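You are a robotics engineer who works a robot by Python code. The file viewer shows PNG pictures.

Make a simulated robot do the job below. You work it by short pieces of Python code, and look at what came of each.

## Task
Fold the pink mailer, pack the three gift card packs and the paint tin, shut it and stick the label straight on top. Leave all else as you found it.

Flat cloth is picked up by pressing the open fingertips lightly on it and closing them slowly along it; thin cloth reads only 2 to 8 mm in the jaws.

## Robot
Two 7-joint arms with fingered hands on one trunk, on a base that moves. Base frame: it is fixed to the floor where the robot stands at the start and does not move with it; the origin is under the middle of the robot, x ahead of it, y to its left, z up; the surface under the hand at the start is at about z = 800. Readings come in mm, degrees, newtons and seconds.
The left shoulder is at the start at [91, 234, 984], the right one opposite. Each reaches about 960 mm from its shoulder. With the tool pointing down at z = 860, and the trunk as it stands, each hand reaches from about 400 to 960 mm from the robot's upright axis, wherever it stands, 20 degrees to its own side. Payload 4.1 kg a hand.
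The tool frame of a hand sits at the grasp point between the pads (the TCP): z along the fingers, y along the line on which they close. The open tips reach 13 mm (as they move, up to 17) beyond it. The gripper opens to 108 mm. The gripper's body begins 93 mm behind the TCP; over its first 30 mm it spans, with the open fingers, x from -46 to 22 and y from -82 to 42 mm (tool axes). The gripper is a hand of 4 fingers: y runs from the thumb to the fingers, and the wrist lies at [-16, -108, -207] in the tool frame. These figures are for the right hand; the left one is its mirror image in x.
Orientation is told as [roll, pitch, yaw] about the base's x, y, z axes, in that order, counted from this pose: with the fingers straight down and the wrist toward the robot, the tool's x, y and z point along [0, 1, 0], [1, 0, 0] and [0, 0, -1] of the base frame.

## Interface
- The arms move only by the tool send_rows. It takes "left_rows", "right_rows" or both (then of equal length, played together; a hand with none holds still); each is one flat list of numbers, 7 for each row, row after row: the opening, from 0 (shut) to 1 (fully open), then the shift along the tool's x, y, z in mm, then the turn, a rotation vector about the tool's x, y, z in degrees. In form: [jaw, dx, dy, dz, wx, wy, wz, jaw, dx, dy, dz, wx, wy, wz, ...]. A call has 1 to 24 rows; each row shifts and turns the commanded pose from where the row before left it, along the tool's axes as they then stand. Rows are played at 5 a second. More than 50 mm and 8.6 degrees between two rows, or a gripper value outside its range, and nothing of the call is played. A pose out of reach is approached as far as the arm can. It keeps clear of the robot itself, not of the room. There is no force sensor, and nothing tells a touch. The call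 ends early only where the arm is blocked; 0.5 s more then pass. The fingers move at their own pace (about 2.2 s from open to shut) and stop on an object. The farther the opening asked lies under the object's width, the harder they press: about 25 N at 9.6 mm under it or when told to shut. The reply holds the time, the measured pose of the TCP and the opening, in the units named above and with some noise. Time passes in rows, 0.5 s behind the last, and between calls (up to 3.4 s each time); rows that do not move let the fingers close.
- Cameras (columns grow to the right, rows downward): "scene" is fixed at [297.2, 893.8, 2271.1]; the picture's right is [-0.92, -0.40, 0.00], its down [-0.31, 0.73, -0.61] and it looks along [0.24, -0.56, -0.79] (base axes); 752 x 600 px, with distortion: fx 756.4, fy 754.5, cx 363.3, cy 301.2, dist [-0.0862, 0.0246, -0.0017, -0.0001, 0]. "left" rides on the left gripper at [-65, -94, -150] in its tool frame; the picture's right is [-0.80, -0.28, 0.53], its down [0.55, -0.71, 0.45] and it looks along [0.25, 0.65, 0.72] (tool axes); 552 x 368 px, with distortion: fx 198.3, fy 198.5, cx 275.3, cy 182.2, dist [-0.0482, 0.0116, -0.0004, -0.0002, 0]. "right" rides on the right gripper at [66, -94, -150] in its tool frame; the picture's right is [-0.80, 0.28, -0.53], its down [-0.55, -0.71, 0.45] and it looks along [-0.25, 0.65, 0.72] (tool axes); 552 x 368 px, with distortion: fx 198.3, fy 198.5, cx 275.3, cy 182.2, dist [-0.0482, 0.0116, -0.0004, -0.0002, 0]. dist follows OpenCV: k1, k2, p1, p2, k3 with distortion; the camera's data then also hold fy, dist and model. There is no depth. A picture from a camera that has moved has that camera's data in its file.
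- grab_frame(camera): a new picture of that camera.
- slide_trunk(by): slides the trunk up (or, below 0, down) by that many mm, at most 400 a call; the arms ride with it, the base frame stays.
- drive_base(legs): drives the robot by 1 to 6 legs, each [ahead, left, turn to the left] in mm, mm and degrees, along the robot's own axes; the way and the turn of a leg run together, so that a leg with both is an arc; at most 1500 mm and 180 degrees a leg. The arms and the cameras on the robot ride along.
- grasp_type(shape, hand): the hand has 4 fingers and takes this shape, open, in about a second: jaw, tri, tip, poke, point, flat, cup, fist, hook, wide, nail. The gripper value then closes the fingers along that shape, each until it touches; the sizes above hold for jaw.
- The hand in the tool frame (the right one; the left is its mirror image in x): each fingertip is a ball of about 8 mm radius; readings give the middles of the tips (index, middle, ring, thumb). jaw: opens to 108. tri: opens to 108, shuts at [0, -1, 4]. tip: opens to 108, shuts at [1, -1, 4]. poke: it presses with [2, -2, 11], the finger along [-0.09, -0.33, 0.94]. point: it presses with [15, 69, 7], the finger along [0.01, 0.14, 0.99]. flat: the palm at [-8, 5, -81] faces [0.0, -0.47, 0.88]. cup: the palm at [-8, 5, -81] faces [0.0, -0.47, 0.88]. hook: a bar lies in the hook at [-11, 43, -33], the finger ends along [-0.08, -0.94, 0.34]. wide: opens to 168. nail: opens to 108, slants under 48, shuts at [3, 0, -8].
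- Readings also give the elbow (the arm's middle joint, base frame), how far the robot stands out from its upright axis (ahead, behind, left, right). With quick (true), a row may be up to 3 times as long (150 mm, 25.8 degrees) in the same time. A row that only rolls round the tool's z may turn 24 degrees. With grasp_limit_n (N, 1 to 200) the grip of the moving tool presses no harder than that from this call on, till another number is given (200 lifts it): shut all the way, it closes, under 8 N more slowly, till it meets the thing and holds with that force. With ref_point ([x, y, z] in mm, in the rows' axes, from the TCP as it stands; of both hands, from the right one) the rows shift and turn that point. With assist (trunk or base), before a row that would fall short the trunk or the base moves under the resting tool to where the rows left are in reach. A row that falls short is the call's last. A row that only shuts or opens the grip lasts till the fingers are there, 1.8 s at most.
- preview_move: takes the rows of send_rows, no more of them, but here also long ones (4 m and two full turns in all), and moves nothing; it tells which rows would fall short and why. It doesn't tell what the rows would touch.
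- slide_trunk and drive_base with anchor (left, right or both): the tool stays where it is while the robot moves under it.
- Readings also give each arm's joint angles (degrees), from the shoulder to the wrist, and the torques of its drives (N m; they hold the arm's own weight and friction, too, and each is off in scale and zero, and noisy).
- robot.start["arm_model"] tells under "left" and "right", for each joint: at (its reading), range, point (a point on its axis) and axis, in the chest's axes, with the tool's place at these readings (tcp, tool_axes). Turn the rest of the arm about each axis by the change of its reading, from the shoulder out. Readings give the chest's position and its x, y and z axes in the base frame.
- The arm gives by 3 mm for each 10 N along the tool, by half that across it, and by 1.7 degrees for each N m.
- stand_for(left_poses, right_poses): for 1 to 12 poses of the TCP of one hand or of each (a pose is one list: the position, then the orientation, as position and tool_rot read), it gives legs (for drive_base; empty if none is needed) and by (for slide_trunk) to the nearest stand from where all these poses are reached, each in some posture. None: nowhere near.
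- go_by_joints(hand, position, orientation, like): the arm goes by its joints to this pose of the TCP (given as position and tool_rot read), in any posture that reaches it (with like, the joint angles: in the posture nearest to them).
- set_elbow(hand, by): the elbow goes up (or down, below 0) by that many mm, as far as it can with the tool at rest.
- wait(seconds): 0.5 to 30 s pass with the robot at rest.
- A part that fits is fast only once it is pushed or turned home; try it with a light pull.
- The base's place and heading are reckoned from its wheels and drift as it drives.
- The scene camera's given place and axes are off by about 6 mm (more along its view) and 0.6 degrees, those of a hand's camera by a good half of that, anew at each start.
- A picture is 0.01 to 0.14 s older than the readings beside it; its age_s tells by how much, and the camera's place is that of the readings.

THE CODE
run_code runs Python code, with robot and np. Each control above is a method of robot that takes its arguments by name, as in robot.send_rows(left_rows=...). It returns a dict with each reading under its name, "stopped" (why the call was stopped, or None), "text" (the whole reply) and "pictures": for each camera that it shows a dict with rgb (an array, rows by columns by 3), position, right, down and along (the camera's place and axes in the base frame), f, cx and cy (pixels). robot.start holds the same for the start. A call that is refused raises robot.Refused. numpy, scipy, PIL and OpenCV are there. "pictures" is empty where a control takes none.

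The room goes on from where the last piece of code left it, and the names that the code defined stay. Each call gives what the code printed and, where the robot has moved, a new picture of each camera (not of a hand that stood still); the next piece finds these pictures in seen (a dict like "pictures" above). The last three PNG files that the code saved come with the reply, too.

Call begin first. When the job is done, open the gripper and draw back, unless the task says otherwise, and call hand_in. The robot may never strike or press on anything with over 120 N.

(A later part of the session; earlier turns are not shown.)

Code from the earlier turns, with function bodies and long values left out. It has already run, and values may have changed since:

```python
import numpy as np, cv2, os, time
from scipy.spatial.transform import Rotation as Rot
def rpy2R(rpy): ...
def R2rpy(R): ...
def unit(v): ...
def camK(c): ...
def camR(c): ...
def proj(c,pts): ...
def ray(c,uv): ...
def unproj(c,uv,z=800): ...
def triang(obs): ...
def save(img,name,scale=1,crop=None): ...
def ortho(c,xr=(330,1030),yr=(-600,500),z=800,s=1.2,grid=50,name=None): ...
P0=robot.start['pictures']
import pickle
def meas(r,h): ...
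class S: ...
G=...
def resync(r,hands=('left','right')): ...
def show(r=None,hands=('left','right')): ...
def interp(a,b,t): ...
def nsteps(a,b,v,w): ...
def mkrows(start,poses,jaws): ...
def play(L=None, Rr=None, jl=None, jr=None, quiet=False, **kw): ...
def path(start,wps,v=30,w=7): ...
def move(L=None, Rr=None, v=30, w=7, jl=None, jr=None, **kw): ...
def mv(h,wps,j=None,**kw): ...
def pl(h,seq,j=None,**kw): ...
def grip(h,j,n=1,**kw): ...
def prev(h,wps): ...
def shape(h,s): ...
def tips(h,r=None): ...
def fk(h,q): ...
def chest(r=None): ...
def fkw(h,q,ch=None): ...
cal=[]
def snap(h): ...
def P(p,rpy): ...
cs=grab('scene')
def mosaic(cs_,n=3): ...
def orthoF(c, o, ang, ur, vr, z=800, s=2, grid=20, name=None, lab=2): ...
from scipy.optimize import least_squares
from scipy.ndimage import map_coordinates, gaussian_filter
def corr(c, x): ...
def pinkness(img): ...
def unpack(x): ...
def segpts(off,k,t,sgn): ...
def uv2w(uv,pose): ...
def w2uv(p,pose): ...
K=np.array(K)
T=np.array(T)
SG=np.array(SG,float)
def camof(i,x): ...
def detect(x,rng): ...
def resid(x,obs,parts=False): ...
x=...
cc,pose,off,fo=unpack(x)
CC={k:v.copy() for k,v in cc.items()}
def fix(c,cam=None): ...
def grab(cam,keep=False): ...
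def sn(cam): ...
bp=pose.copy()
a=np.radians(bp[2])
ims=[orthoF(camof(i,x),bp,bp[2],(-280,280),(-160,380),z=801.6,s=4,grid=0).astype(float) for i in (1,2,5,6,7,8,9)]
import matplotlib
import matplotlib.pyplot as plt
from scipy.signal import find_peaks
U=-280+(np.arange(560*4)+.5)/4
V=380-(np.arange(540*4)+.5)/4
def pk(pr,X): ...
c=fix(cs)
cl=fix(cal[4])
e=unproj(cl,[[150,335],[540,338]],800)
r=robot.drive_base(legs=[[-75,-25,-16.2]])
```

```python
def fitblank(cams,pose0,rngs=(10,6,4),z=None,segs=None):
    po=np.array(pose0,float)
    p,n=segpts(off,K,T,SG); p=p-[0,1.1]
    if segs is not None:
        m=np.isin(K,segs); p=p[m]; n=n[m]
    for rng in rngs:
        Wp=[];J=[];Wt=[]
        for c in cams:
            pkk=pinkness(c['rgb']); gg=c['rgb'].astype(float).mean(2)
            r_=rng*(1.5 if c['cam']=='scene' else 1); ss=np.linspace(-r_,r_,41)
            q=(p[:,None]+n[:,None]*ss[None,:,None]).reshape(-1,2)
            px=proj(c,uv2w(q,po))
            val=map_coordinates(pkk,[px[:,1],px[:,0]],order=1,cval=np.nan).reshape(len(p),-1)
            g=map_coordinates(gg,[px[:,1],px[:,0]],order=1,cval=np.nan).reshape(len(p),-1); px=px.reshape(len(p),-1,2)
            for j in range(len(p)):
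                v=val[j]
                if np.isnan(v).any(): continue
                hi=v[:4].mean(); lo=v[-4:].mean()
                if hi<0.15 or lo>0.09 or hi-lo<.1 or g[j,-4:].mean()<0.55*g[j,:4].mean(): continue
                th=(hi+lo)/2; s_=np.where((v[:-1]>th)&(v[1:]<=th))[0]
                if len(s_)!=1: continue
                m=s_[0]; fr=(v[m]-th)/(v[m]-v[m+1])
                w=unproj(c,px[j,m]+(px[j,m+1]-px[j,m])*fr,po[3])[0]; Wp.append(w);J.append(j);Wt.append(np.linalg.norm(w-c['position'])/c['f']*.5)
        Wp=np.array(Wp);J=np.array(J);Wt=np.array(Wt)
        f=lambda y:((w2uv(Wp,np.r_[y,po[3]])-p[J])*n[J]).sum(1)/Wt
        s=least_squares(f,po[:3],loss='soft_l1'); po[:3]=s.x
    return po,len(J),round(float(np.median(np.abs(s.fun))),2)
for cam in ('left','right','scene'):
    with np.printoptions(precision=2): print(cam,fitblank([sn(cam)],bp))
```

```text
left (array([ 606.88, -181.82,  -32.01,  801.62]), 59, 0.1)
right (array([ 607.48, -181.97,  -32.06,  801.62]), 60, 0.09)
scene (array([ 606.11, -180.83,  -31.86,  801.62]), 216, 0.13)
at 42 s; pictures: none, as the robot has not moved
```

```python
def Rz(a): return Rot.from_euler('z',a,degrees=True).as_matrix()
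def Ry(a): return Rot.from_euler('y',a,degrees=True).as_matrix()
def Rx(a): return Rot.from_euler('x',a,degrees=True).as_matrix()
G.W0=(np.array([411.6,-153.7,800.]),Rz(-15.9))
# odometry: true blank pose -> reported pose
def setodo(true,rep):
    dR=Rz(rep[2]-true[2]); t=np.r_[rep[:2],800]-dR@np.r_[true[:2],800]
    G.W=(dR@G.W0[0]+t,dR@G.W0[1])
setodo(bp,np.array([607.2,-181.9,-32.03]))
def meas(r,h):
    o,Rw=G.W
    return Rw.T@(np.array(r[h+'_position'],float)-o), Rw.T@rpy2R(r[h+'_tool_rot'])
def chest(r=None):
    r=r or G.last; o,Rw=G.W
    return Rw.T@(np.array(r['chest position'])-o), Rw.T@np.array(r['chest axes']).T
def toB(pose):
    o,Rw=G.W; return list(map(float,o+Rw@pose[0])), list(map(float,R2rpy(Rw@pose[1])))
def fix(c,cam=None):
    cam=cam or c['cam']; d=corr(c,CC[cam]); d['cam']=cam
    o,Rw=G.W0 if cam=='scene' else G.W
    d['position']=Rw.T@(d['position']-o)
    for k in ('right','down','along'): d[k]=Rw.T@d[k]
    return d
def show(r=None,hands=('left','right')):
    r=r or G.last
    for h in hands:
        p,R=meas(r,h); pc,Rc=G.cmd[h]
        print(h[0].upper(),'p',p,'rpy',R2rpy(R),'w',r[h+'_gripper_width'],r[h+'_shape'],'err',p-pc,np.degrees(Rot.from_matrix(R@Rc.T).as_rotvec()),'q',np.round(r[h+'_joint angles']).astype(int))
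    if r['stopped']: print('STOPPED',r['stopped'])
def rest(t=0.5):
    G.last=robot.wait(seconds=t); return G.last
def prev(h,wps):
    wps=[wps] if isinstance(wps,tuple) else wps
    rows=sum(mkrows(G.cmd[h],[(np.array(a,float),b) for a,b in wps],[G.jaw[h]]*len(wps)),[])
    r=robot.preview_move(**{h+'_rows':rows}); return ' | '.join(l for l in r['text'].split('\n') if 'fingertips' not in l)
resync(rest()); show(); print(chest())
bpW=np.r_[(G.W0[1].T@(np.r_[bp[:2],800]-G.W0[0]))[:2],bp[2]+15.9,1.6]; print(bpW)
ortho(sn('scene'),xr=(-100,650),yr=(-650,650),z=0,s=1.1,name='a.png')
print(prev('left',P([150,200,150],[0,0,0]))); print(prev('right',P([170,-90,230],[55,-10,0])))
```

```text
L p [ 86.3 252.6 260.6] rpy [  0.  -15.2   0.1] w 107.8 jaw err [0. 0. 0.] [0. 0. 0.] q [ 41  56 -26 138  35 -97  61]
R p [  88.8 -300.9  260.8] rpy [  0.  -15.    0.5] w 107.6 jaw err [0. 0. 0.] [0. 0. 0.] q [ 41  74 -32 138  42 -80  67]
(array([-506.2,   -1.4,  369.8]), array([[ 1., -0.,  0.],
       [ 0.,  1., -0.],
       [-0.,  0.,  1.]]))
[194.4  27.3 -16.    1.6]
every row is in reach
every row is in reach
at 43 s; pictures: scene, a.png
```

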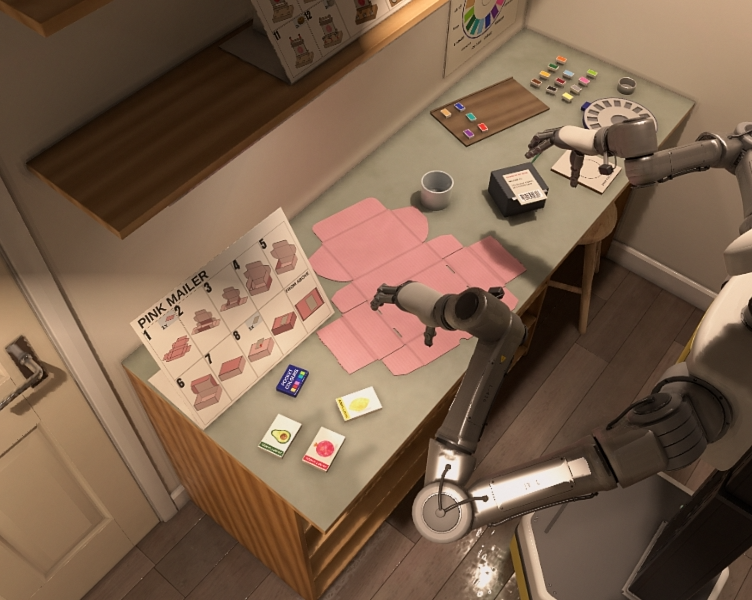

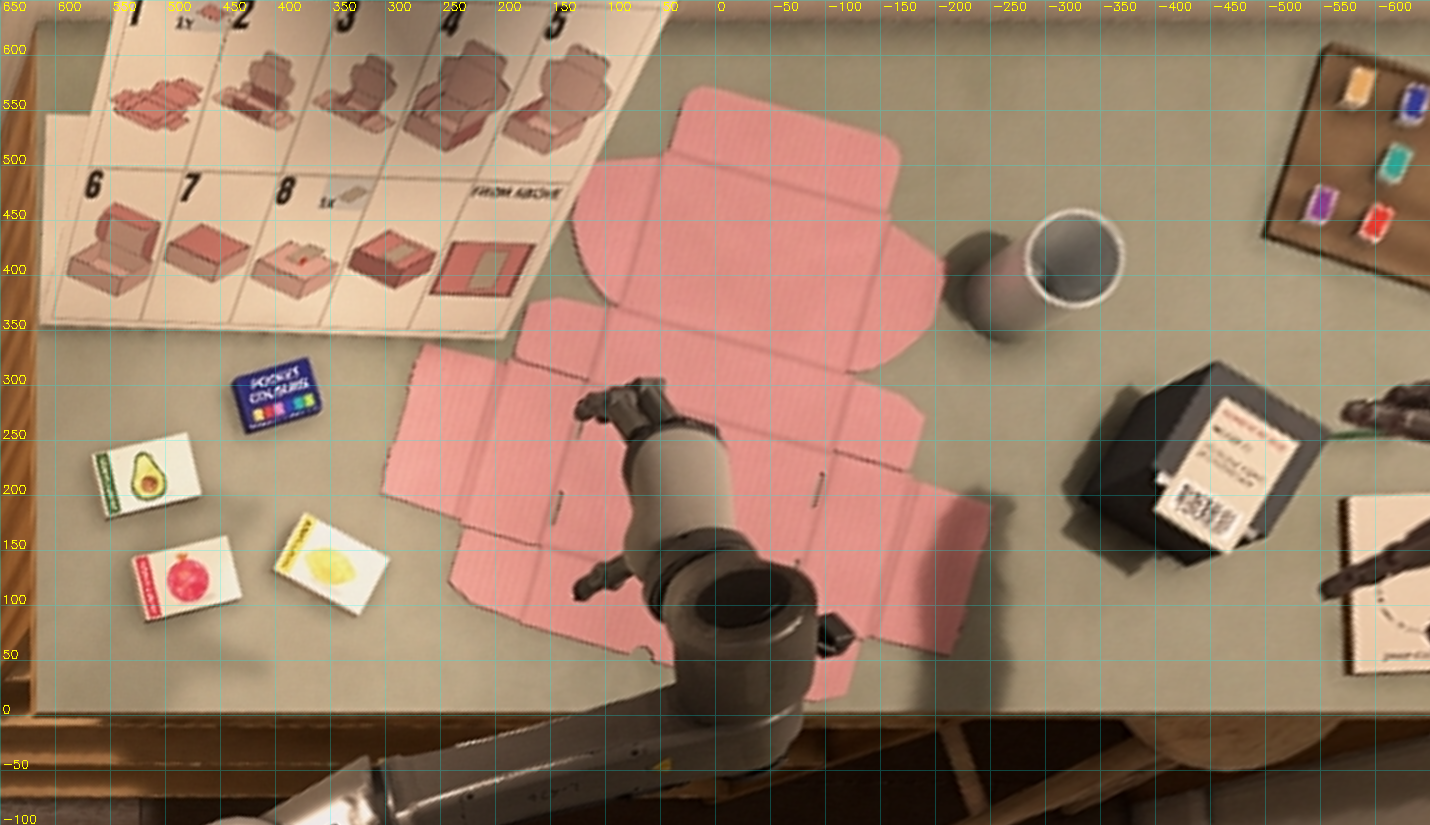

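```python
def tcam(h):
    c=grab(h); p,R=meas(rest(),h); return R.T@(c['position']-p), camR(c)@R
CT={h:tcam(h) for h in ('left','right')}; print(CT['right'][0],CT['left'][0])
def vcam(h,pose):
    p,R=pose; o,M=CT[h]; d={k:P0[h][k] for k in ('f','fy','cx','cy','dist')}
    d['position']=p+R@o; d['right'],d['down'],d['along']=M@R.T; d['cam']=h; return d
def lookpose(h,target,dirn,dist,px=None,Rnear=None):
    # tool pose whose camera sees target at pixel px from direction dirn (camera->target), nearest to Rnear
    px=px or ((150,170) if h=='right' else (400,170))
    dt=ray(vcam(h,(np.zeros(3),np.eye(3))),px)[0]; dirn=unit(dirn)
    a=Rnear@dt; ax=np.cross(a,dirn); R=Rot.from_rotvec(unit(ax)*np.arctan2(np.linalg.norm(ax),a@dirn)).as_matrix()@Rnear
    return np.array(target,float)-dirn*dist-R@CT[h][0],R
pr=lookpose('right',[150,130,190],[0,1,0],290,Rnear=rpy2R([40,-50,0])); print(pr[0],R2rpy(pr[1])); print(prev('right',pr))
move(L=P([170,130,150],[0,0,0]),Rr=pr)
```

```text
[  60.5  -92.4 -148.8] [ -64.8  -94.6 -151.3]
[250.1  -6.4 163.1] [ 40.5 -50.1  40.9]
every row is in reach
L p [170.6 130.2 149.6] rpy [ 0.  -0.2 -0. ] w 107.8 jaw err [ 0.6  0.2 -0.4] [-0.  -0.2 -0. ] q [ 52  36 -43 112  33 -97  61]
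R p [248.9  -6.1 161.8] rpy [ 40.3 -50.1  41. ] w 107.6 jaw err [-1.2  0.2 -1.3] [-0.1 -0.1 -0.1] q [ 48  26 -22  70 122 -48 -48]
at 48 s; pictures: scene, right, left
```

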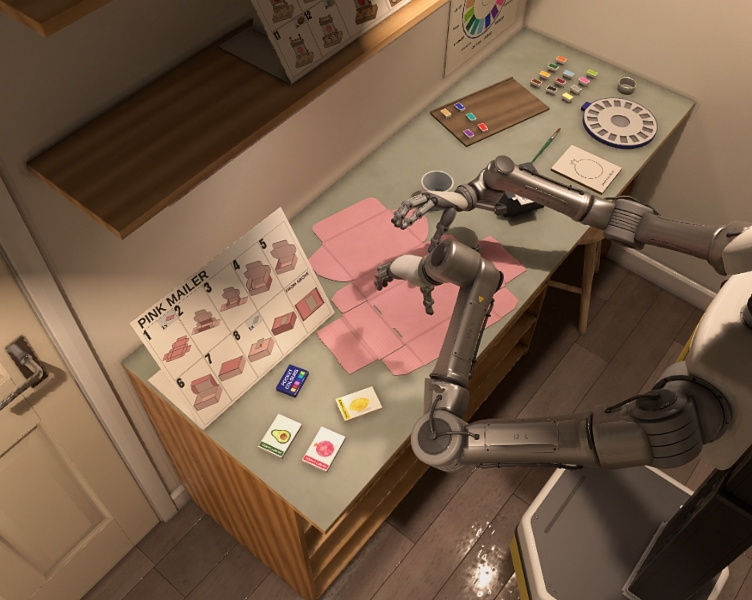

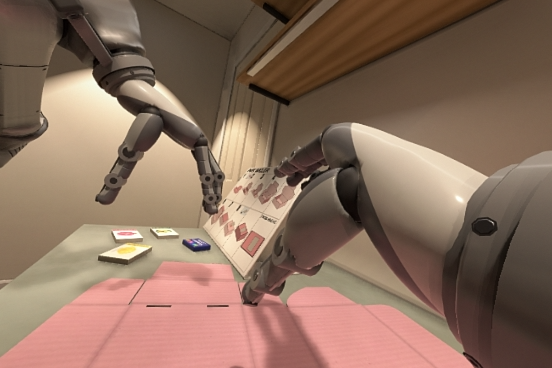

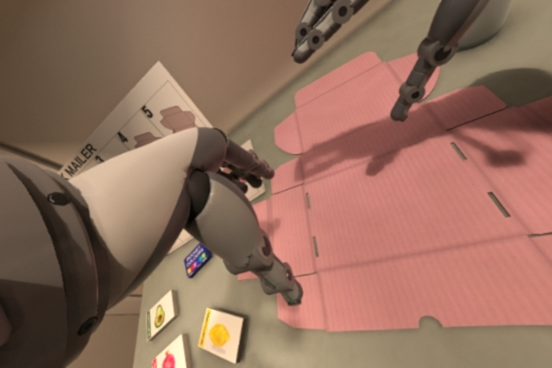

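```python
def planeview(c,o,eu,ev,ur,vr,s=2,grid=20,lab=2,title=None):
    H=int((vr[1]-vr[0])*s);W=int((ur[1]-ur[0])*s)
    V=vr[1]-(np.arange(H)+.5)/s; U=ur[0]+(np.arange(W)+.5)/s
    VV,UU=np.meshgrid(V,U,indexing='ij')
    uv=proj(c,np.array(o)+UU.ravel()[:,None]*np.array(eu)+VV.ravel()[:,None]*np.array(ev)).astype(np.float32)
    im=cv2.remap(c['rgb'],uv[:,0].reshape(H,W),uv[:,1].reshape(H,W),cv2.INTER_CUBIC)
    if grid:
        ov=im.copy()
        for v in range(int(np.ceil(vr[0]/grid))*grid,int(vr[1])+1,grid):
            r=int((vr[1]-v)*s); cv2.line(ov,(0,r),(W,r),(0,255,255),1)
        for u in range(int(np.ceil(ur[0]/grid))*grid,int(ur[1])+1,grid):
            q=int((u-ur[0])*s); cv2.line(ov,(q,0),(q,H),(0,255,255),1)
        im=cv2.addWeighted(im,.8,ov,.2,0)
        for v in range(int(np.ceil(vr[0]/grid/lab))*grid*lab,int(vr[1])+1,grid*lab): cv2.putText(im,str(v),(2,int((vr[1]-v)*s)-2),0,.38,(255,255,0),1)
        for u in range(int(np.ceil(ur[0]/grid/lab))*grid*lab,int(ur[1])+1,grid*lab): cv2.putText(im,str(u),(int((u-ur[0])*s)+2,H-3),0,.38,(255,255,0),1)
    if title: cv2.putText(im,title,(40,18),0,.6,(255,255,255),2)
    return im
def tile(ims,n):
    ims=list(ims)
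    while len(ims)%n: ims.append(ims[0]*0)
    return np.vstack([np.hstack(ims[i:i+n]) for i in range(0,len(ims),n)])
HS={}
def handpic(t):
    rest(); c=grab('right'); p,R=meas(G.last,'left'); HS[t]=(c,(p,R),np.array(G.last['left_fingertips']),G.last['left_gripper_width'])
    print(t,G.last['left_gripper_width'],G.last['left_fingertips'])
    return planeview(c,p,R[:,1],-R[:,2],(-120,130),(-30,170),s=1.6,title=t)
ims=[]
for s in ('jaw','nail','point','poke','flat','cup','hook','wide','tip','fist'):
    shape('left',s); ims.append(handpic(s+' 1'))
    if s in('jaw','nail','wide','cup'):
        grip('left',.35,quiet=True); ims.append(handpic(s+' .35'))
    if s in('jaw','nail','point','flat','cup','hook','tip'):
        grip('left',0,quiet=True); rest(1); ims.append(handpic(s+' 0'))
shape('left','jaw')
save(tile(ims[:12],4),'a.png'); save(tile(ims[12:],4),'b.png')
```

```text
jaw 1 107.8 [[-9.0, 61.1, 3.3], [9.7, 61.5, 4.6], [27.1, 61.4, -0.2], [7.0, -60.4, 2.3]]
jaw .35 37.2 [[-8.6, 26.4, 3.6], [10.4, 27.9, 3.7], [27.4, 26.4, -0.4], [1.5, -26.2, 2.6]]
jaw 0 0.0 [[-10.9, 5.3, 5.0], [12.3, -3.7, -0.5], [26.4, 3.9, 0.0], [-3.2, 0.1, 1.2]]
nail 1 105.5 [[0.4, 61.0, 3.5], [9.8, -4.0, -51.8], [27.4, -7.9, -59.2], [6.8, -61.7, 2.4]]
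nail .35 38.8 [[-1.4, 27.0, -8.2], [8.6, -3.5, -51.1], [25.8, -7.8, -58.9], [1.0, -27.2, -9.5]]
nail 0 0.0 [[-4.1, 3.6, -7.5], [8.8, -3.1, -64.4], [27.2, -4.2, -71.1], [-3.1, -4.8, -9.9]]
point 1 0.0 [[-15.3, 67.8, 0.1], [10.6, -8.6, -61.9], [27.2, -11.5, -68.1], [-11.0, 36.7, -29.7]]
point 0 0.0 [[-15.3, 67.8, 0.1], [10.6, -8.6, -61.9], [27.2, -11.5, -68.1], [-10.8, 34.5, -28.8]]
poke 1 0.0 [[-2.5, 0.7, 3.3], [8.5, -4.3, -51.1], [27.5, -7.1, -59.1], [-5.5, -3.4, -44.3]]
flat 1 0.0 [[-12.6, 103.9, -25.6], [13.0, 115.0, -21.2], [35.1, 104.9, -25.1], [-13.6, 52.7, -30.9]]
flat 0 0.0 [[-12.6, 103.9, -25.6], [13.0, 115.0, -21.2], [35.1, 104.9, -25.1], [-14.5, 52.9, -30.2]]
cup 1 59.9 [[-20.3, 105.2, -28.8], [9.6, 118.7, -24.7], [40.8, 107.1, -28.8], [-10.1, 37.8, -14.8]]
cup .35 25.8 [[-17.3, 84.7, -10.2], [9.6, 93.1, 0.4], [38.0, 84.8, -8.9], [-9.5, 38.7, -15.6]]
cup 0 0.0 [[-11.7, 38.8, 1.0], [9.7, 91.5, -0.4], [29.1, 4.0, -7.0], [-10.3, 35.2, -13.4]]
hook 1 40.0 [[-8.4, 54.3, -12.1], [10.8, 40.1, -11.5], [30.1, 33.2, -17.4], [-13.3, 48.7, -25.6]]
hook 0 13.1 [[-7.9, 51.1, -15.9], [11.4, -3.0, -74.5], [29.8, -6.4, -81.4], [-11.6, 44.6, -22.2]]
wide 1 168.1 [[-8.8, 91.2, -19.0], [9.9, 90.5, -19.3], [27.1, 91.9, -23.2], [10.1, -90.2, -16.6]]
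wide .35 57.9 [[-8.2, 36.6, 5.2], [9.8, 37.7, 4.6], [26.7, 36.6, -1.0], [3.5, -36.9, 2.6]]
tip 1 100.7 [[0.4, 61.0, 2.4], [8.6, -3.8, -50.5], [26.1, -8.7, -59.1], [6.8, -61.5, 2.1]]
tip 0 0.1 [[-2.0, 3.2, 4.0], [9.0, -3.8, -51.6], [27.2, -6.3, -61.3], [-1.3, -8.3, 3.8]]
fist 1 0.1 [[-8.4, 15.6, -13.0], [11.6, -7.0, -59.4], [27.4, -11.2, -68.4], [-8.0, 18.7, -25.0]]
at 104 s; pictures: scene, left, a.png, b.png
```

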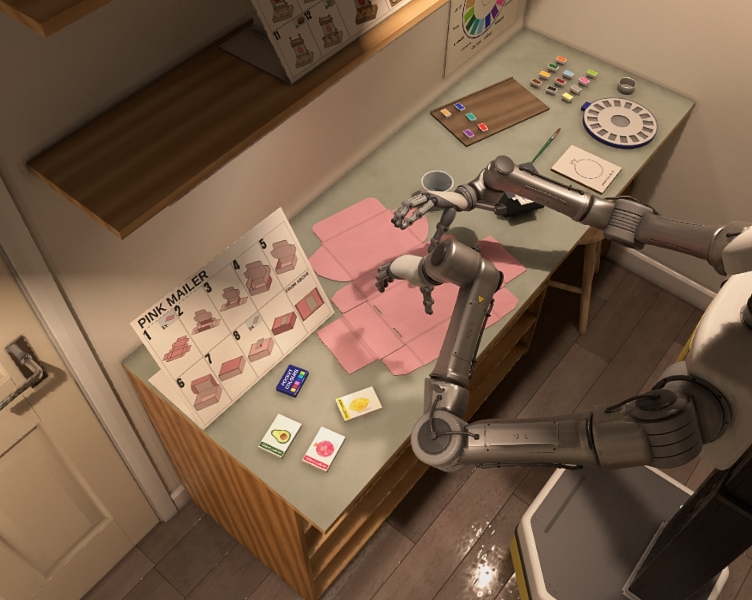

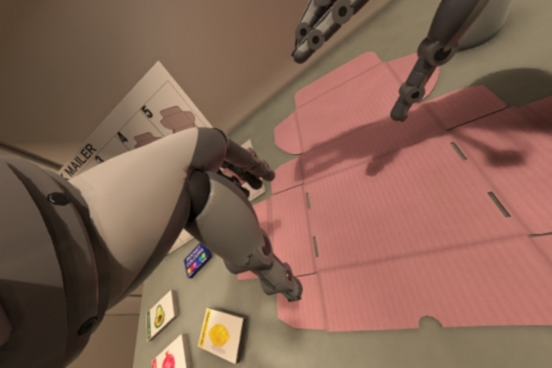

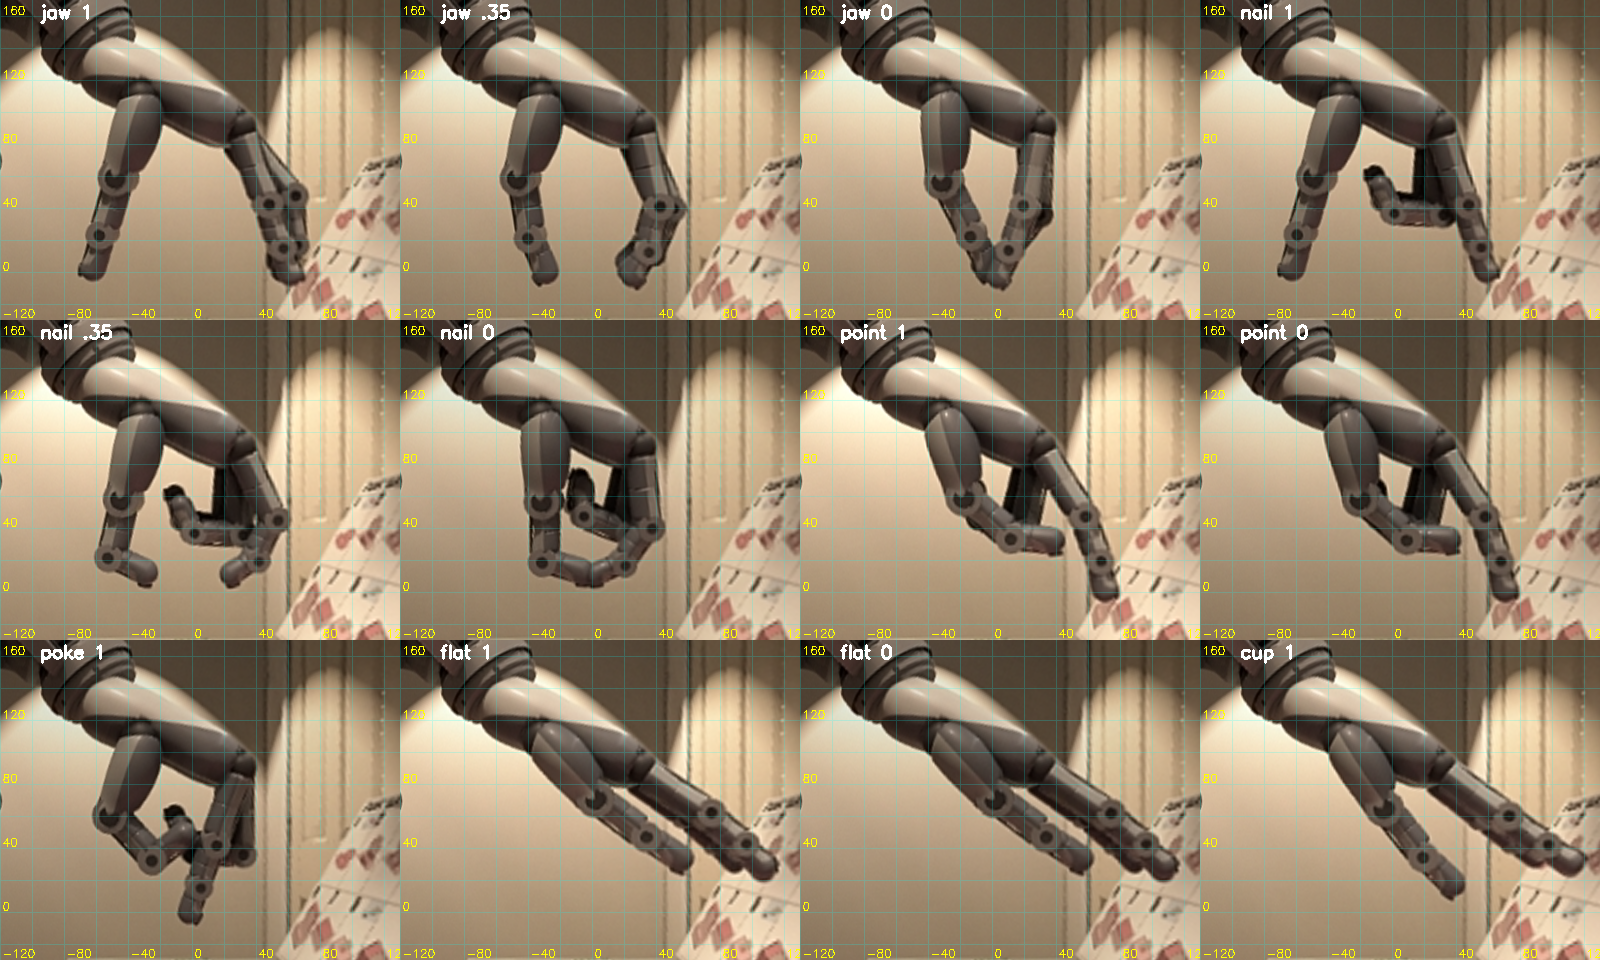

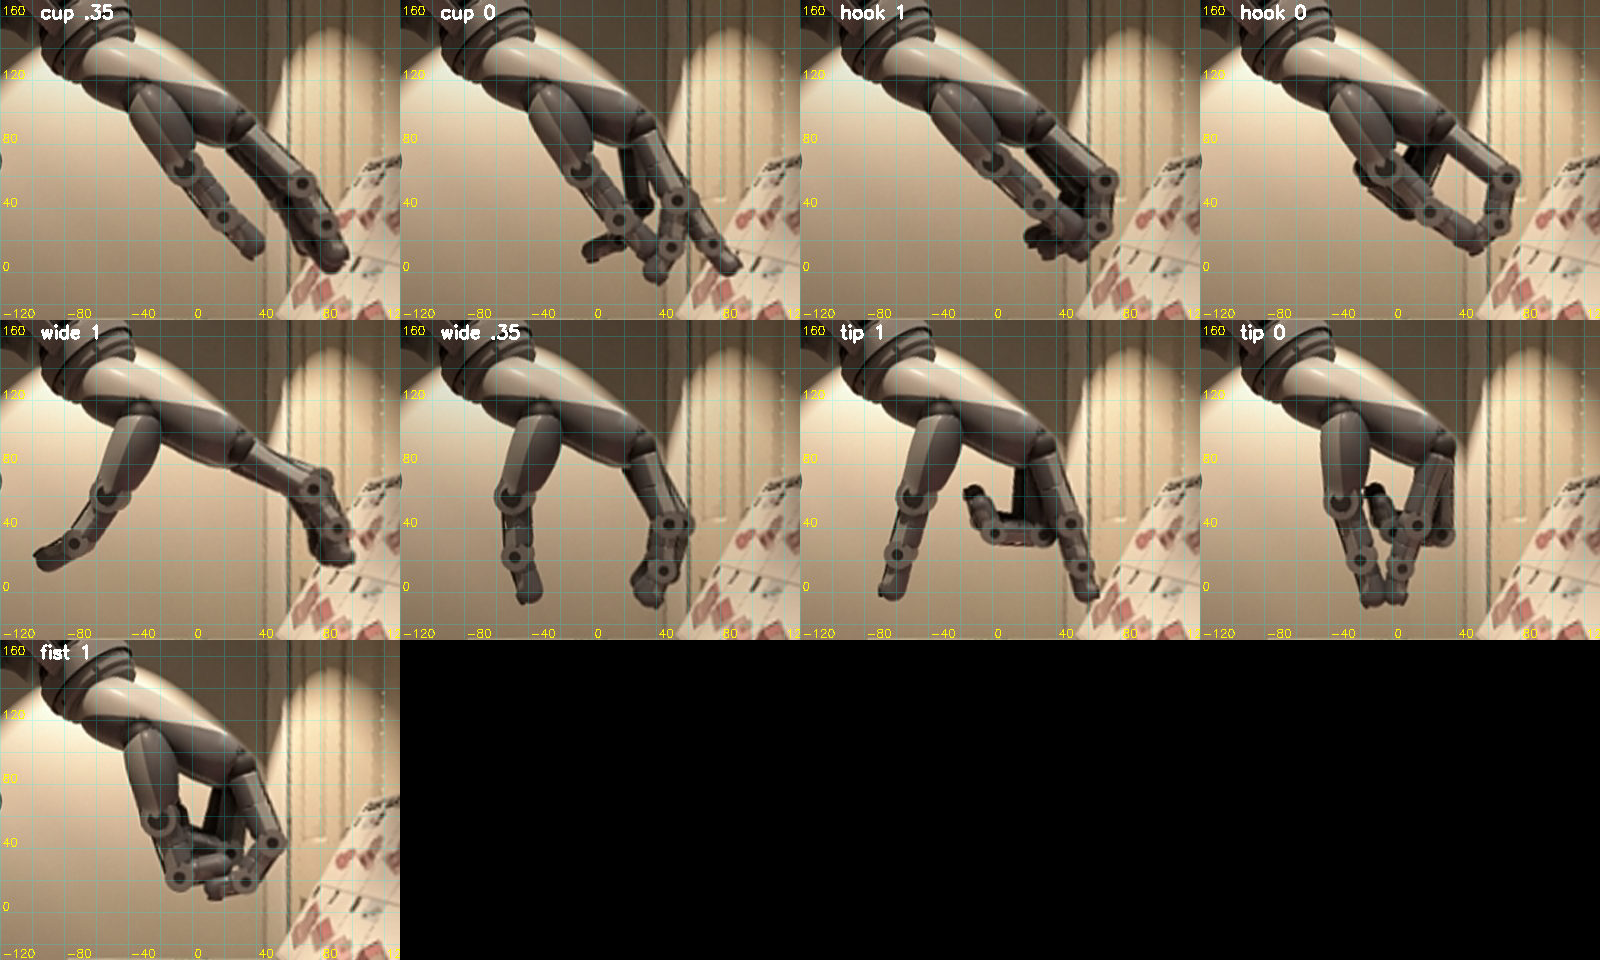

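```python
lib4=r'''
TH=1.6
def mir(pts,s): return [(s*a,b) for a,b in pts]
PAN={} # name: (parent, hinge point(u,v), hinge axis (in u,v), polygon in flat coords)
PAN['base']=(None,None,None,[(-118.4,-76.7),(118.4,-76.7),(118.4,76.7),(-118.4,76.7)])
PAN['F']=('base',(0,-76.7),(-1,0),[(-115.3,-76.7),(-115.3,-150),(-10.5,-150),(-7.5,-142.5),(0,-139.5),(7.5,-142.5),(10.5,-150),(115.3,-150),(115.3,-76.7)])
PAN['B']=('base',(0,76.7),(1,0),[(-115.3,76.7),(-115.3,149.6),(115.3,149.6),(115.3,76.7)])
PAN['L']=('B',(0,149.6),(1,0),[(-107.2,149.6),(-107.2,299.8),(107.2,299.8),(107.2,149.6)])
PAN['T']=('L',(0,299.8),(1,0),[(-103.5,299.8),(-103.5,353),(-99,364),(-88,368.5),(88,368.5),(99,364),(103.5,353),(103.5,299.8)])
for s,n in ((1,'r'),(-1,'l')):
    PAN['EF'+n]=('F',(s*115.3,0),(0,-s),mir([(115.3,-80),(185,-80),(188.5,-84),(188.5,-132),(163,-145),(115.3,-148.3)],s))
    PAN['EB'+n]=('B',(s*115.3,0),(0,-s),mir([(115.3,80),(185,80),(188.5,84),(188.5,132),(163,145),(115.3,148.3)],s))
    PAN['O'+n]=('base',(s*118.4,0),(0,-s),mir([(118.4,-78),(192,-78),(192,78),(118.4,78)],s))
    PAN['R'+n]=('O'+n,(s*192,0),(0,-s),mir([(192,-74.7),(198.8,-74.7),(198.8,74.7),(192,74.7)],s))
    PAN['I'+n]=('R'+n,(s*198.8,0),(0,-s),mir([(198.8,-74.7),(270.5,-72),(270.5,-54),(273.5,-54),(273.5,-27),(270.5,-27),(270.5,27),(273.5,27),(273.5,54),(270.5,54),(270.5,72),(198.8,74.7)],s))
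    PAN['D'+n]=('L',(s*107.2,0),(0,-s),mir([(107.2,151.5),(120,155),(132,163),(146,177),(160,196),(172,219),(172,273),(107.2,295)],s))
def boxT(bx):
    # bx: dict with x,y,h (and optional z, tilt) and the angles; flat coords are (u,v,w)
    M=np.eye(4); M[:3,:3]=Rz(bx['h'])@Ry(bx.get('py',0))@Rx(bx.get('rx',0))@np.array([[0,1,0],[-1,0,0],[0,0,1.]]); M[:3,3]=[bx['x'],bx['y'],bx.get('z',0)+TH/2]
    Ts={'base':M}
    for n,(par,hp,ax,poly) in PAN.items():
        if par is None: continue
        Rr=Rot.from_rotvec(np.r_[ax,0]*np.radians(bx.get(n,0))).as_matrix(); p=np.r_[hp,0.]
        H=np.eye(4);H[:3,:3]=Rr;H[:3,3]=p-Rr@p; Ts[n]=Ts[par]@H
    return Ts
def bpt(bx,n,u,v,w=0):
    return (boxT(bx)[n]@np.array([u,v,w,1.]))[:3]
def polys(bx):
    Ts=boxT(bx)
    return {n:(np.c_[np.array(PAN[n][3]),np.zeros(len(PAN[n][3])),np.ones(len(PAN[n][3]))]@Ts[n].T)[:,:3] for n in PAN}
def dens(pl_,step=6):
    out=[]
    for a,b in zip(pl_,np.roll(pl_,-1,0)):
        n=max(1,int(np.linalg.norm(b-a)/step)); out+=[a+(b-a)*i/n for i in range(n)]
    return np.array(out)
def overlay(c,bx,scale=2,crop=None,only=None,pts=None,alpha=.6):
    img=c['rgb']; x0=y0=0
    if crop is not None: x0,y0,x1,y1=crop; img=img[y0:y1,x0:x1]
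    im=cv2.resize(img,None,fx=scale,fy=scale,interpolation=cv2.INTER_CUBIC); ov=im.copy()
    f=lambda P_:((proj(c,P_)-[x0,y0]+.5)*scale-.5)
    if bx is not None:
        for n,pl_ in polys(bx).items():
            if only and n not in only: continue
            q=f(dens(pl_)); col={'E':(255,255,0),'I':(0,255,0),'D':(80,80,255),'T':(80,80,255)}.get(n[0],(0,255,255))
            for a,b in zip(q,np.roll(q,-1,0)):
                if np.abs(a).max()<5000 and np.abs(b).max()<5000: cv2.line(ov,tuple(np.round(a*8).astype(int).tolist()),tuple(np.round(b*8).astype(int).tolist()),col,1,cv2.LINE_AA,3)
    if pts is not None:
        for a in f(pts):
            if np.abs(a).max()<5000: cv2.circle(ov,tuple(np.round(a).astype(int).tolist()),3,(255,255,255),-1)
    return cv2.addWeighted(im,1-alpha,ov,alpha,0)
'''
open('lib4.py','w').write(lib4); exec(lib4)
BX=dict(x=194.4,y=27.3,h=-16.0)
OBS={'lemon':dens(np.array([[183,371],[140,297],[92,324],[135,400.]]),3),'sheet':dens(np.array([[343,194],[355,615],[545,610],[535,188.]]),3),
     'mug':np.array([[378+43*np.cos(t),-268+43*np.sin(t)] for t in np.linspace(0,6.28,60)]),'printer':dens(np.array([[200,-330],[135,-430],[230,-520],[300,-420.]]),3)}
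from scipy.spatial.distance import cdist
def clear2d(bx):
    A=np.vstack([dens(p,3) for p in polys(bx).values()])[:,:2]
    return {k:int(cdist(A,o).min()) for k,o in OBS.items()}
wp=[dict(x=194.4,y=27.3,h=-16.),dict(x=180,y=-15,h=-6),dict(x=112,y=-20,h=0)]
for a,b in zip(wp,wp[1:]):
    for t in np.linspace(0,1,4): print(clear2d({k:a[k]+(b[k]-a[k])*t for k in a}))
shape('left','jaw')
def onbox(bx,u,v,z,rpy=(0,0,0)):
    p=bpt(bx,'base',u,v); p[2]=z
    return p,Rz(bx['h'])@rpy2R(rpy)
for bx in (wp[0],wp[-1]):
    print(prev('left',onbox(bx,-150,0,14,(0,0,-10))),prev('right',onbox(bx,150,0,14,(0,0,10))))
```

```text
{'lemon': 46, 'sheet': 7, 'mug': 18, 'printer': 78}
{'lemon': 35, 'sheet': 21, 'mug': 18, 'printer': 63}
{'lemon': 26, 'sheet': 29, 'mug': 17, 'printer': 50}
{'lemon': 35, 'sheet': 37, 'mug': 15, 'printer': 37}
{'lemon': 35, 'sheet': 37, 'mug': 15, 'printer': 37}
{'lemon': 38, 'sheet': 51, 'mug': 20, 'printer': 37}
{'lemon': 44, 'sheet': 47, 'mug': 26, 'printer': 38}
{'lemon': 43, 'sheet': 40, 'mug': 33, 'printer': 42}
every row is in reach every row is in reach
every row is in reach every row is in reach
at 105 s; pictures: scene
```

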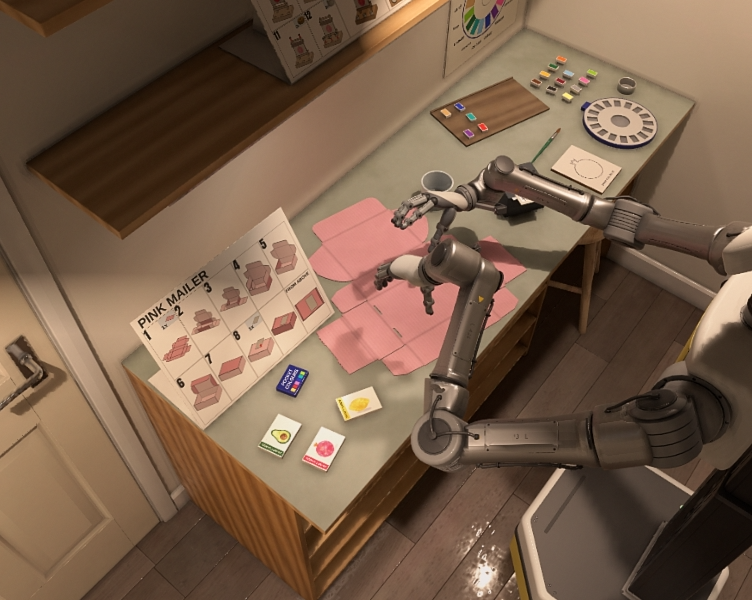

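```python
def settle(tg,tol=0.7,n=2):
    # tg: {hand:pose}; free air only
    for i in range(n):
        resync(G.last,list(tg))
        bad={h:t for h,t in tg.items() if np.linalg.norm(G.cmd[h][0]-t[0])>tol or np.degrees(Rot.from_matrix(G.cmd[h][1].T@t[1]).magnitude())>.5}
        if not bad: return
        move(L=bad.get('left'),Rr=bad.get('right'),quiet=True)
    resync(G.last,list(tg))
def up(pose,dz=0,dx=0,dy=0): return (pose[0]+[dx,dy,dz],pose[1])
def tq(h): return np.array(G.last[h+'_joint torques'])
pL=onbox(BX,-150,0,30,(0,0,-10)); pR=onbox(BX,150,0,30,(0,0,10))
mv('right',[up(G.cmd['right'],0,0,-80),up(pR,100)],j=.5)
move(L=[up(pL,100),pL],Rr=[pR],jl=.5,jr=.5)
settle({'left':pL,'right':pR})
for z in (20,17,15,14,13,12,11,10):
    move(L=up(pL,z-30),Rr=up(pR,z-30),quiet=True)
    print(z,end=' ')
    for h in ('left','right'):
        print(h[0],'%.1f'%meas(G.last,h)[0][2],tips(h)[:,2],np.array(G.last[h+'_fingertips'])[:,1],tq(h)[[0,3,5]],end=' | ')
    print()
```

```text
R p [ 152.7 -116.9  129.4] rpy [-0.  -0.6 -6.2] w 54.9 jaw err [-0.3 -0.  -0.6] [-0.1 -0.6 -0.2] q [ 57  41 -56 115  34 -95  79]
L p [232.8 171.5  30.1] rpy [ -0.    0.2 -26. ] w 54.5 jaw err [-2.9 -0.   0.1] [ 0.1  0.2 -0. ] q [ 47  38 -44  92  45 -65  25]
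R p [ 154.3 -117.8   30.7] rpy [-0.3 -0.1 -6. ] w 54.9 jaw err [ 1.2 -0.9  0.7] [-0.3 -0.1 -0. ] q [ 51  39 -63 109  26 -86  80]
20 l 18.7 [14.5 14.5 18.5 15.5] [ 35.   34.   34.7 -36.4] [22.6  5.2  0.8] | r 18.9 [14.9 14.9 18.6 14.9] [ 35.5  35.3  35.1 -34.8] [19.   3.2  0.6] | 
17 l 15.7 [11.6 11.6 15.6 12.4] [ 35.   34.   34.7 -36.4] [23.6  4.7  0.8] | r 17.1 [13.3 13.2 16.9 13. ] [ 35.5  35.3  35.1 -34.8] [18.8  3.3  0.6] | 
15 l 15.0 [11.  11.  15.  11.6] [ 35.   34.   34.7 -36.4] [22.1  5.2  0.7] | r 14.7 [10.9 10.9 14.6 10.6] [ 35.5  35.3  35.1 -34.8] [18.1  3.1  0.6] | 
14 l 15.0 [10.5 10.8 14.9 12.6] [ 35.2  34.5  34.7 -35.2] [21.   4.7  0.6] | r 14.5 [11.1 10.6 14.3 10.4] [ 35.2  35.3  35.1 -34.8] [17.5  2.8  0.4] | 
13 l 15.0 [10.5 10.6 15.  12.5] [ 34.5  35.5  34.7 -35.2] [18.5  2.8  0.2] | r 16.0 [12.7 12.3 16.  11.7] [ 35.2  35.3  35.1 -34.8] [16.9  2.3  0.3] | 
12 l 15.1 [10.9 11.  15.5 12.7] [ 33.4  35.5  34.7 -35.5] [16.8  3.3 -0.1] | r 16.1 [12.8 12.4 16.1 13.7] [ 35.2  35.3  35.1 -35.2] [16.4  1.8  0.3] | 
11 l 15.1 [10.9 11.4 15.2 11.9] [ 35.   35.1  34.7 -33.7] [17.1  2.9  0.1] | r 15.9 [11.4 12.  15.7 12.8] [ 33.9  35.3  35.1 -35.9] [16.1  1.7  0.2] | 
10 l 15.5 [10.8 11.9 15.6 12.3] [ 35.6  34.3  34.7 -33.7] [15.9  2.1 -0.6] | r 15.8 [11.3 11.9 15.5 13.1] [ 33.9  35.3  35.1 -35.3] [14.5  0.7 -0.1] |
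at 118 s; pictures: scene, right, left
```

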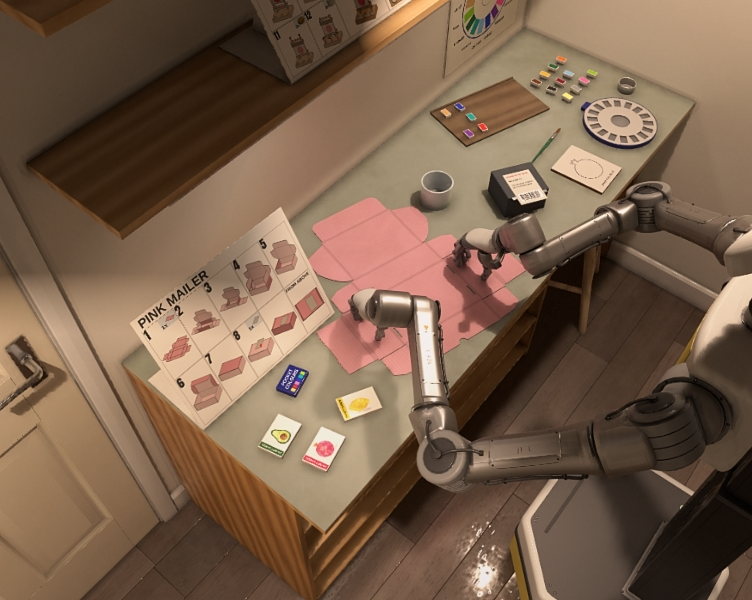

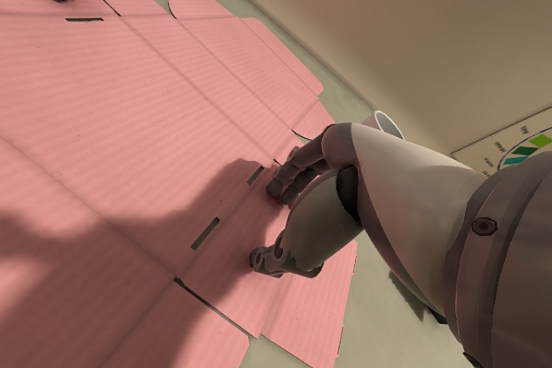

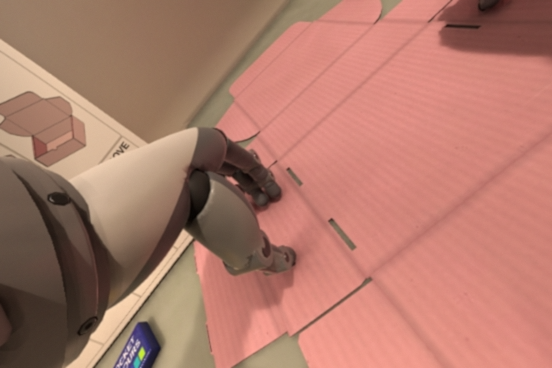

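```python
def lerp(a,b,t): return {k:a[k]+(b.get(k,a[k])-a[k])*t for k in a}
def dragseq(wps,n):
    return [lerp(a,b,(i+1)/n) for a,b in zip(wps,wps[1:]) for i in range(n)]
sq=[wp[0]]+dragseq(wp[:2],10)
play([onbox(b,-150,0,12,(0,0,-10)) for b in sq],[onbox(b,150,0,12,(0,0,10)) for b in sq])
def fb(bx,cams=('scene','left','right'),**k):
    cs_=[grab(c) for c in cams]
    po,n,e=fitblank(cs_,[bx['x'],bx['y'],bx['h'],1.6],**k); print('blank',po,n,e)
    return dict(bx,x=po[0],y=po[1],h=po[2])
BX=fb(wp[1])
```

```text
L p [198.4 137.9  14.1] rpy [  0.1  -0.3 -16. ] w 52.8 jaw err [2.7 3.8 2.1] [ 0.  -0.3 -0. ] q [ 42  34 -45  98  30 -72  41]
R p [ 165.7 -162.4   16. ] rpy [0.1 0.1 4.1] w 54.0 jaw err [1.4 1.8 4. ] [0.1 0.1 0.1] q [ 48  46 -62 108  29 -72  68]
blank [189.6  14.7 -13.4   1.6] 88 0.22
at 121 s; pictures: scene, right, left
```

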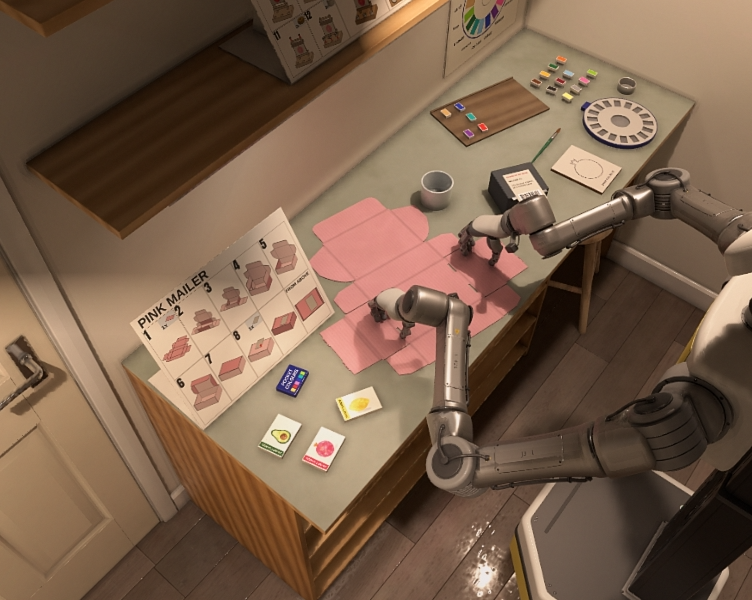

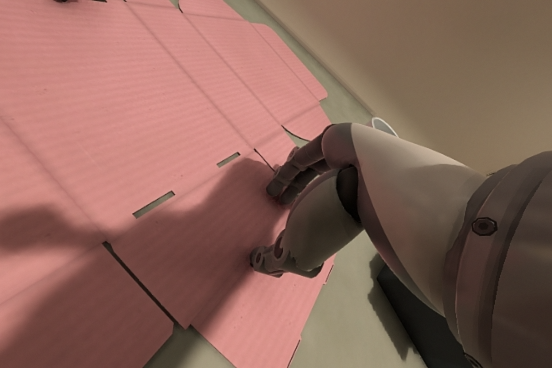

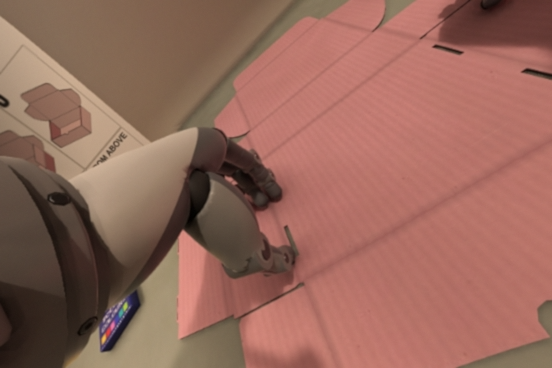

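```python
move(L=up(G.cmd['left'],70,-60,20),Rr=up(G.cmd['right'],70,-60,0))
shape('left','flat'); shape('right','flat'); rest()
print(G.last['left_fingertips'],G.last['right_fingertips'])
BX=fb(wp[0])
```

```text
L p [138.3 152.8  81.8] rpy [ -0.   -0.1 -16. ] w 54.0 jaw err [ 2.6 -1.4 -0.2] [-0.  -0.1 -0. ] q [ 41  41 -42 116  34 -83  46]
R p [ 102.9 -166.3   82.2] rpy [-0.2  0.1  4. ] w 54.0 jaw err [-1.5 -2.2  0.2] [-0.2  0.1 -0. ] q [ 49  53 -59 125  33 -83  74]
[[-12.4, 104.2, -25.6], [11.0, 112.4, -17.0], [34.4, 105.9, -25.8], [-14.2, 54.1, -30.3]] [[12.8, 103.2, -25.7], [-11.2, 115.0, -20.6], [-34.5, 101.0, -20.1], [13.9, 52.5, -31.3]]
blank [191.1  20.5 -14.6   1.6] 361 0.22
at 124 s; pictures: scene, right, left
```

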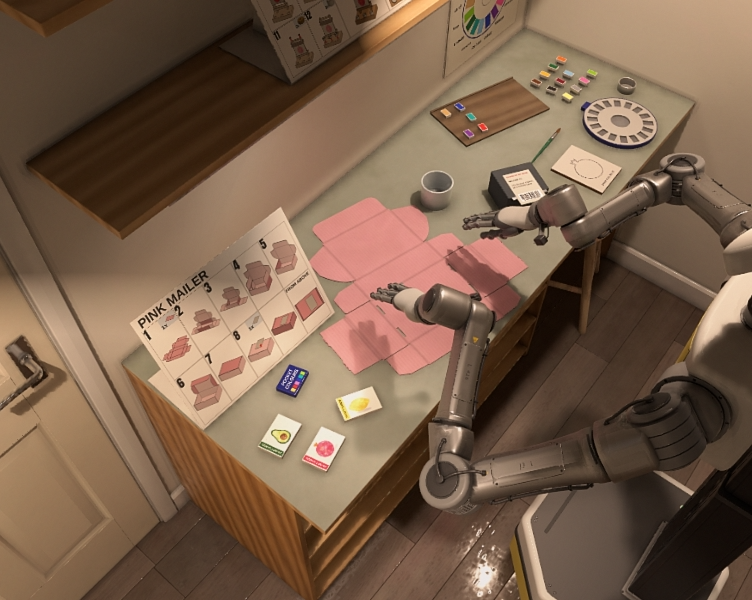

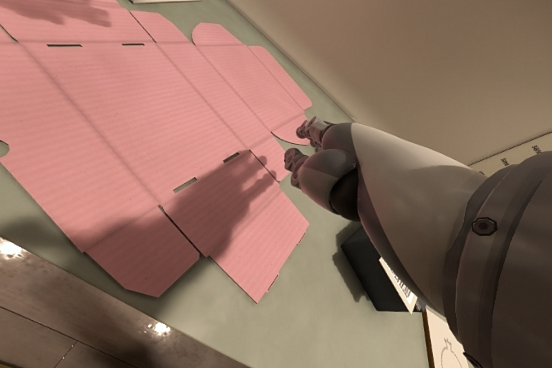

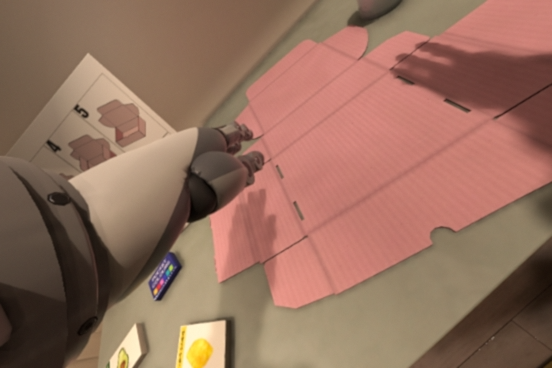

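```python
def at(p,R,loc): return (np.array(p,float)-R@np.array(loc,float),R)
FL={'left':np.array([11,113,-19.]),'right':np.array([-11,113,-19.])}
def padon(h,bx,u,v,z,yaw,pitch=0):
    p=bpt(bx,'base',u,v); p[2]=z
    return at(p,Rz(bx['h'])@rpy2R([0,pitch,yaw]),FL[h])
pL=padon('left',BX,-150,30,30,-10); pR=padon('right',BX,150,30,30,10)
move(L=pL,Rr=pR); settle({'left':pL,'right':pR})
for z in (12,8,5,3):
    move(L=up(pL,z-30),Rr=up(pR,z-30),quiet=True)
    print(z,end=' ')
    for h in ('left','right'):
        print(h[0],'%.1f'%(meas(G.last,h)[0][2]-G.cmd[h][0][2]),tips(h)[:,2],tq(h)[[0,3,5]],end=' | ')
    print()
wp=[BX,dict(x=180,y=-15,h=-6),dict(x=112,y=-20,h=0)]
sq=dragseq(wp[:2],10)
play([padon('left',b,-150,30,3,-10) for b in sq],[padon('right',b,150,30,3,10) for b in sq])
BX=fb(wp[1])
```

```text
L p [154.5 195.9  10.3] rpy [ -0.1   0.  -24.7] w 103.6 flat err [ 4.   0.8 -0.7] [-0.1  0.  -0.2] q [ 36  44 -42 108  39 -67  31]
R p [  69.6 -110.3   12.5] rpy [-0.2  0.  -4.4] w 103.8 flat err [-1.1  2.   1.5] [-0.2  0.   0.1] q [ 45  41 -67 122  20 -92  86]
12 l 0.0 [18.7 10.3 19.2 23.3] [19.3  6.1  0.7] | r 0.6 [19.9 13.5 14.5 22.9] [15.9  4.2  0.5] | 
8 l 1.6 [16.5 12.5 16.9 21. ] [19.2  6.   0.8] | r 0.9 [16.3 10.  10.9 19.3] [16.8  3.7  0.5] | 
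5 l 0.1 [12.   8.3 12.4 16.5] [17.9  5.7  0.9] | r 0.8 [13.8  8.5  9.2 16.5] [14.9  3.2  0.3] | 
3 l 1.2 [11.8  8.9 12.3 16. ] [16.9  4.6  0.5] | r 1.5 [13.5  8.8  9.6 15.7] [13.8  3.3  0.4] | 
L p [114.5 150.9 -15.2] rpy [  0.3  -0.6 -15.6] w 103.6 flat err [ 0.6 -0.7  0.8] [ 0.1 -0.7  0.4] q [ 31  37 -45 113  23 -76  45]
R p [  81.2 -164.2  -14. ] rpy [ 0.1 -0.8  4. ] w 103.8 flat err [ 0.6 -0.   2. ] [ 0.2 -0.8 -0. ] q [ 41  50 -67 120  19 -75  77]
blank [184.5   0.2  -9.8   1.6] 319 0.3
at 132 s; pictures: scene, right, left
```

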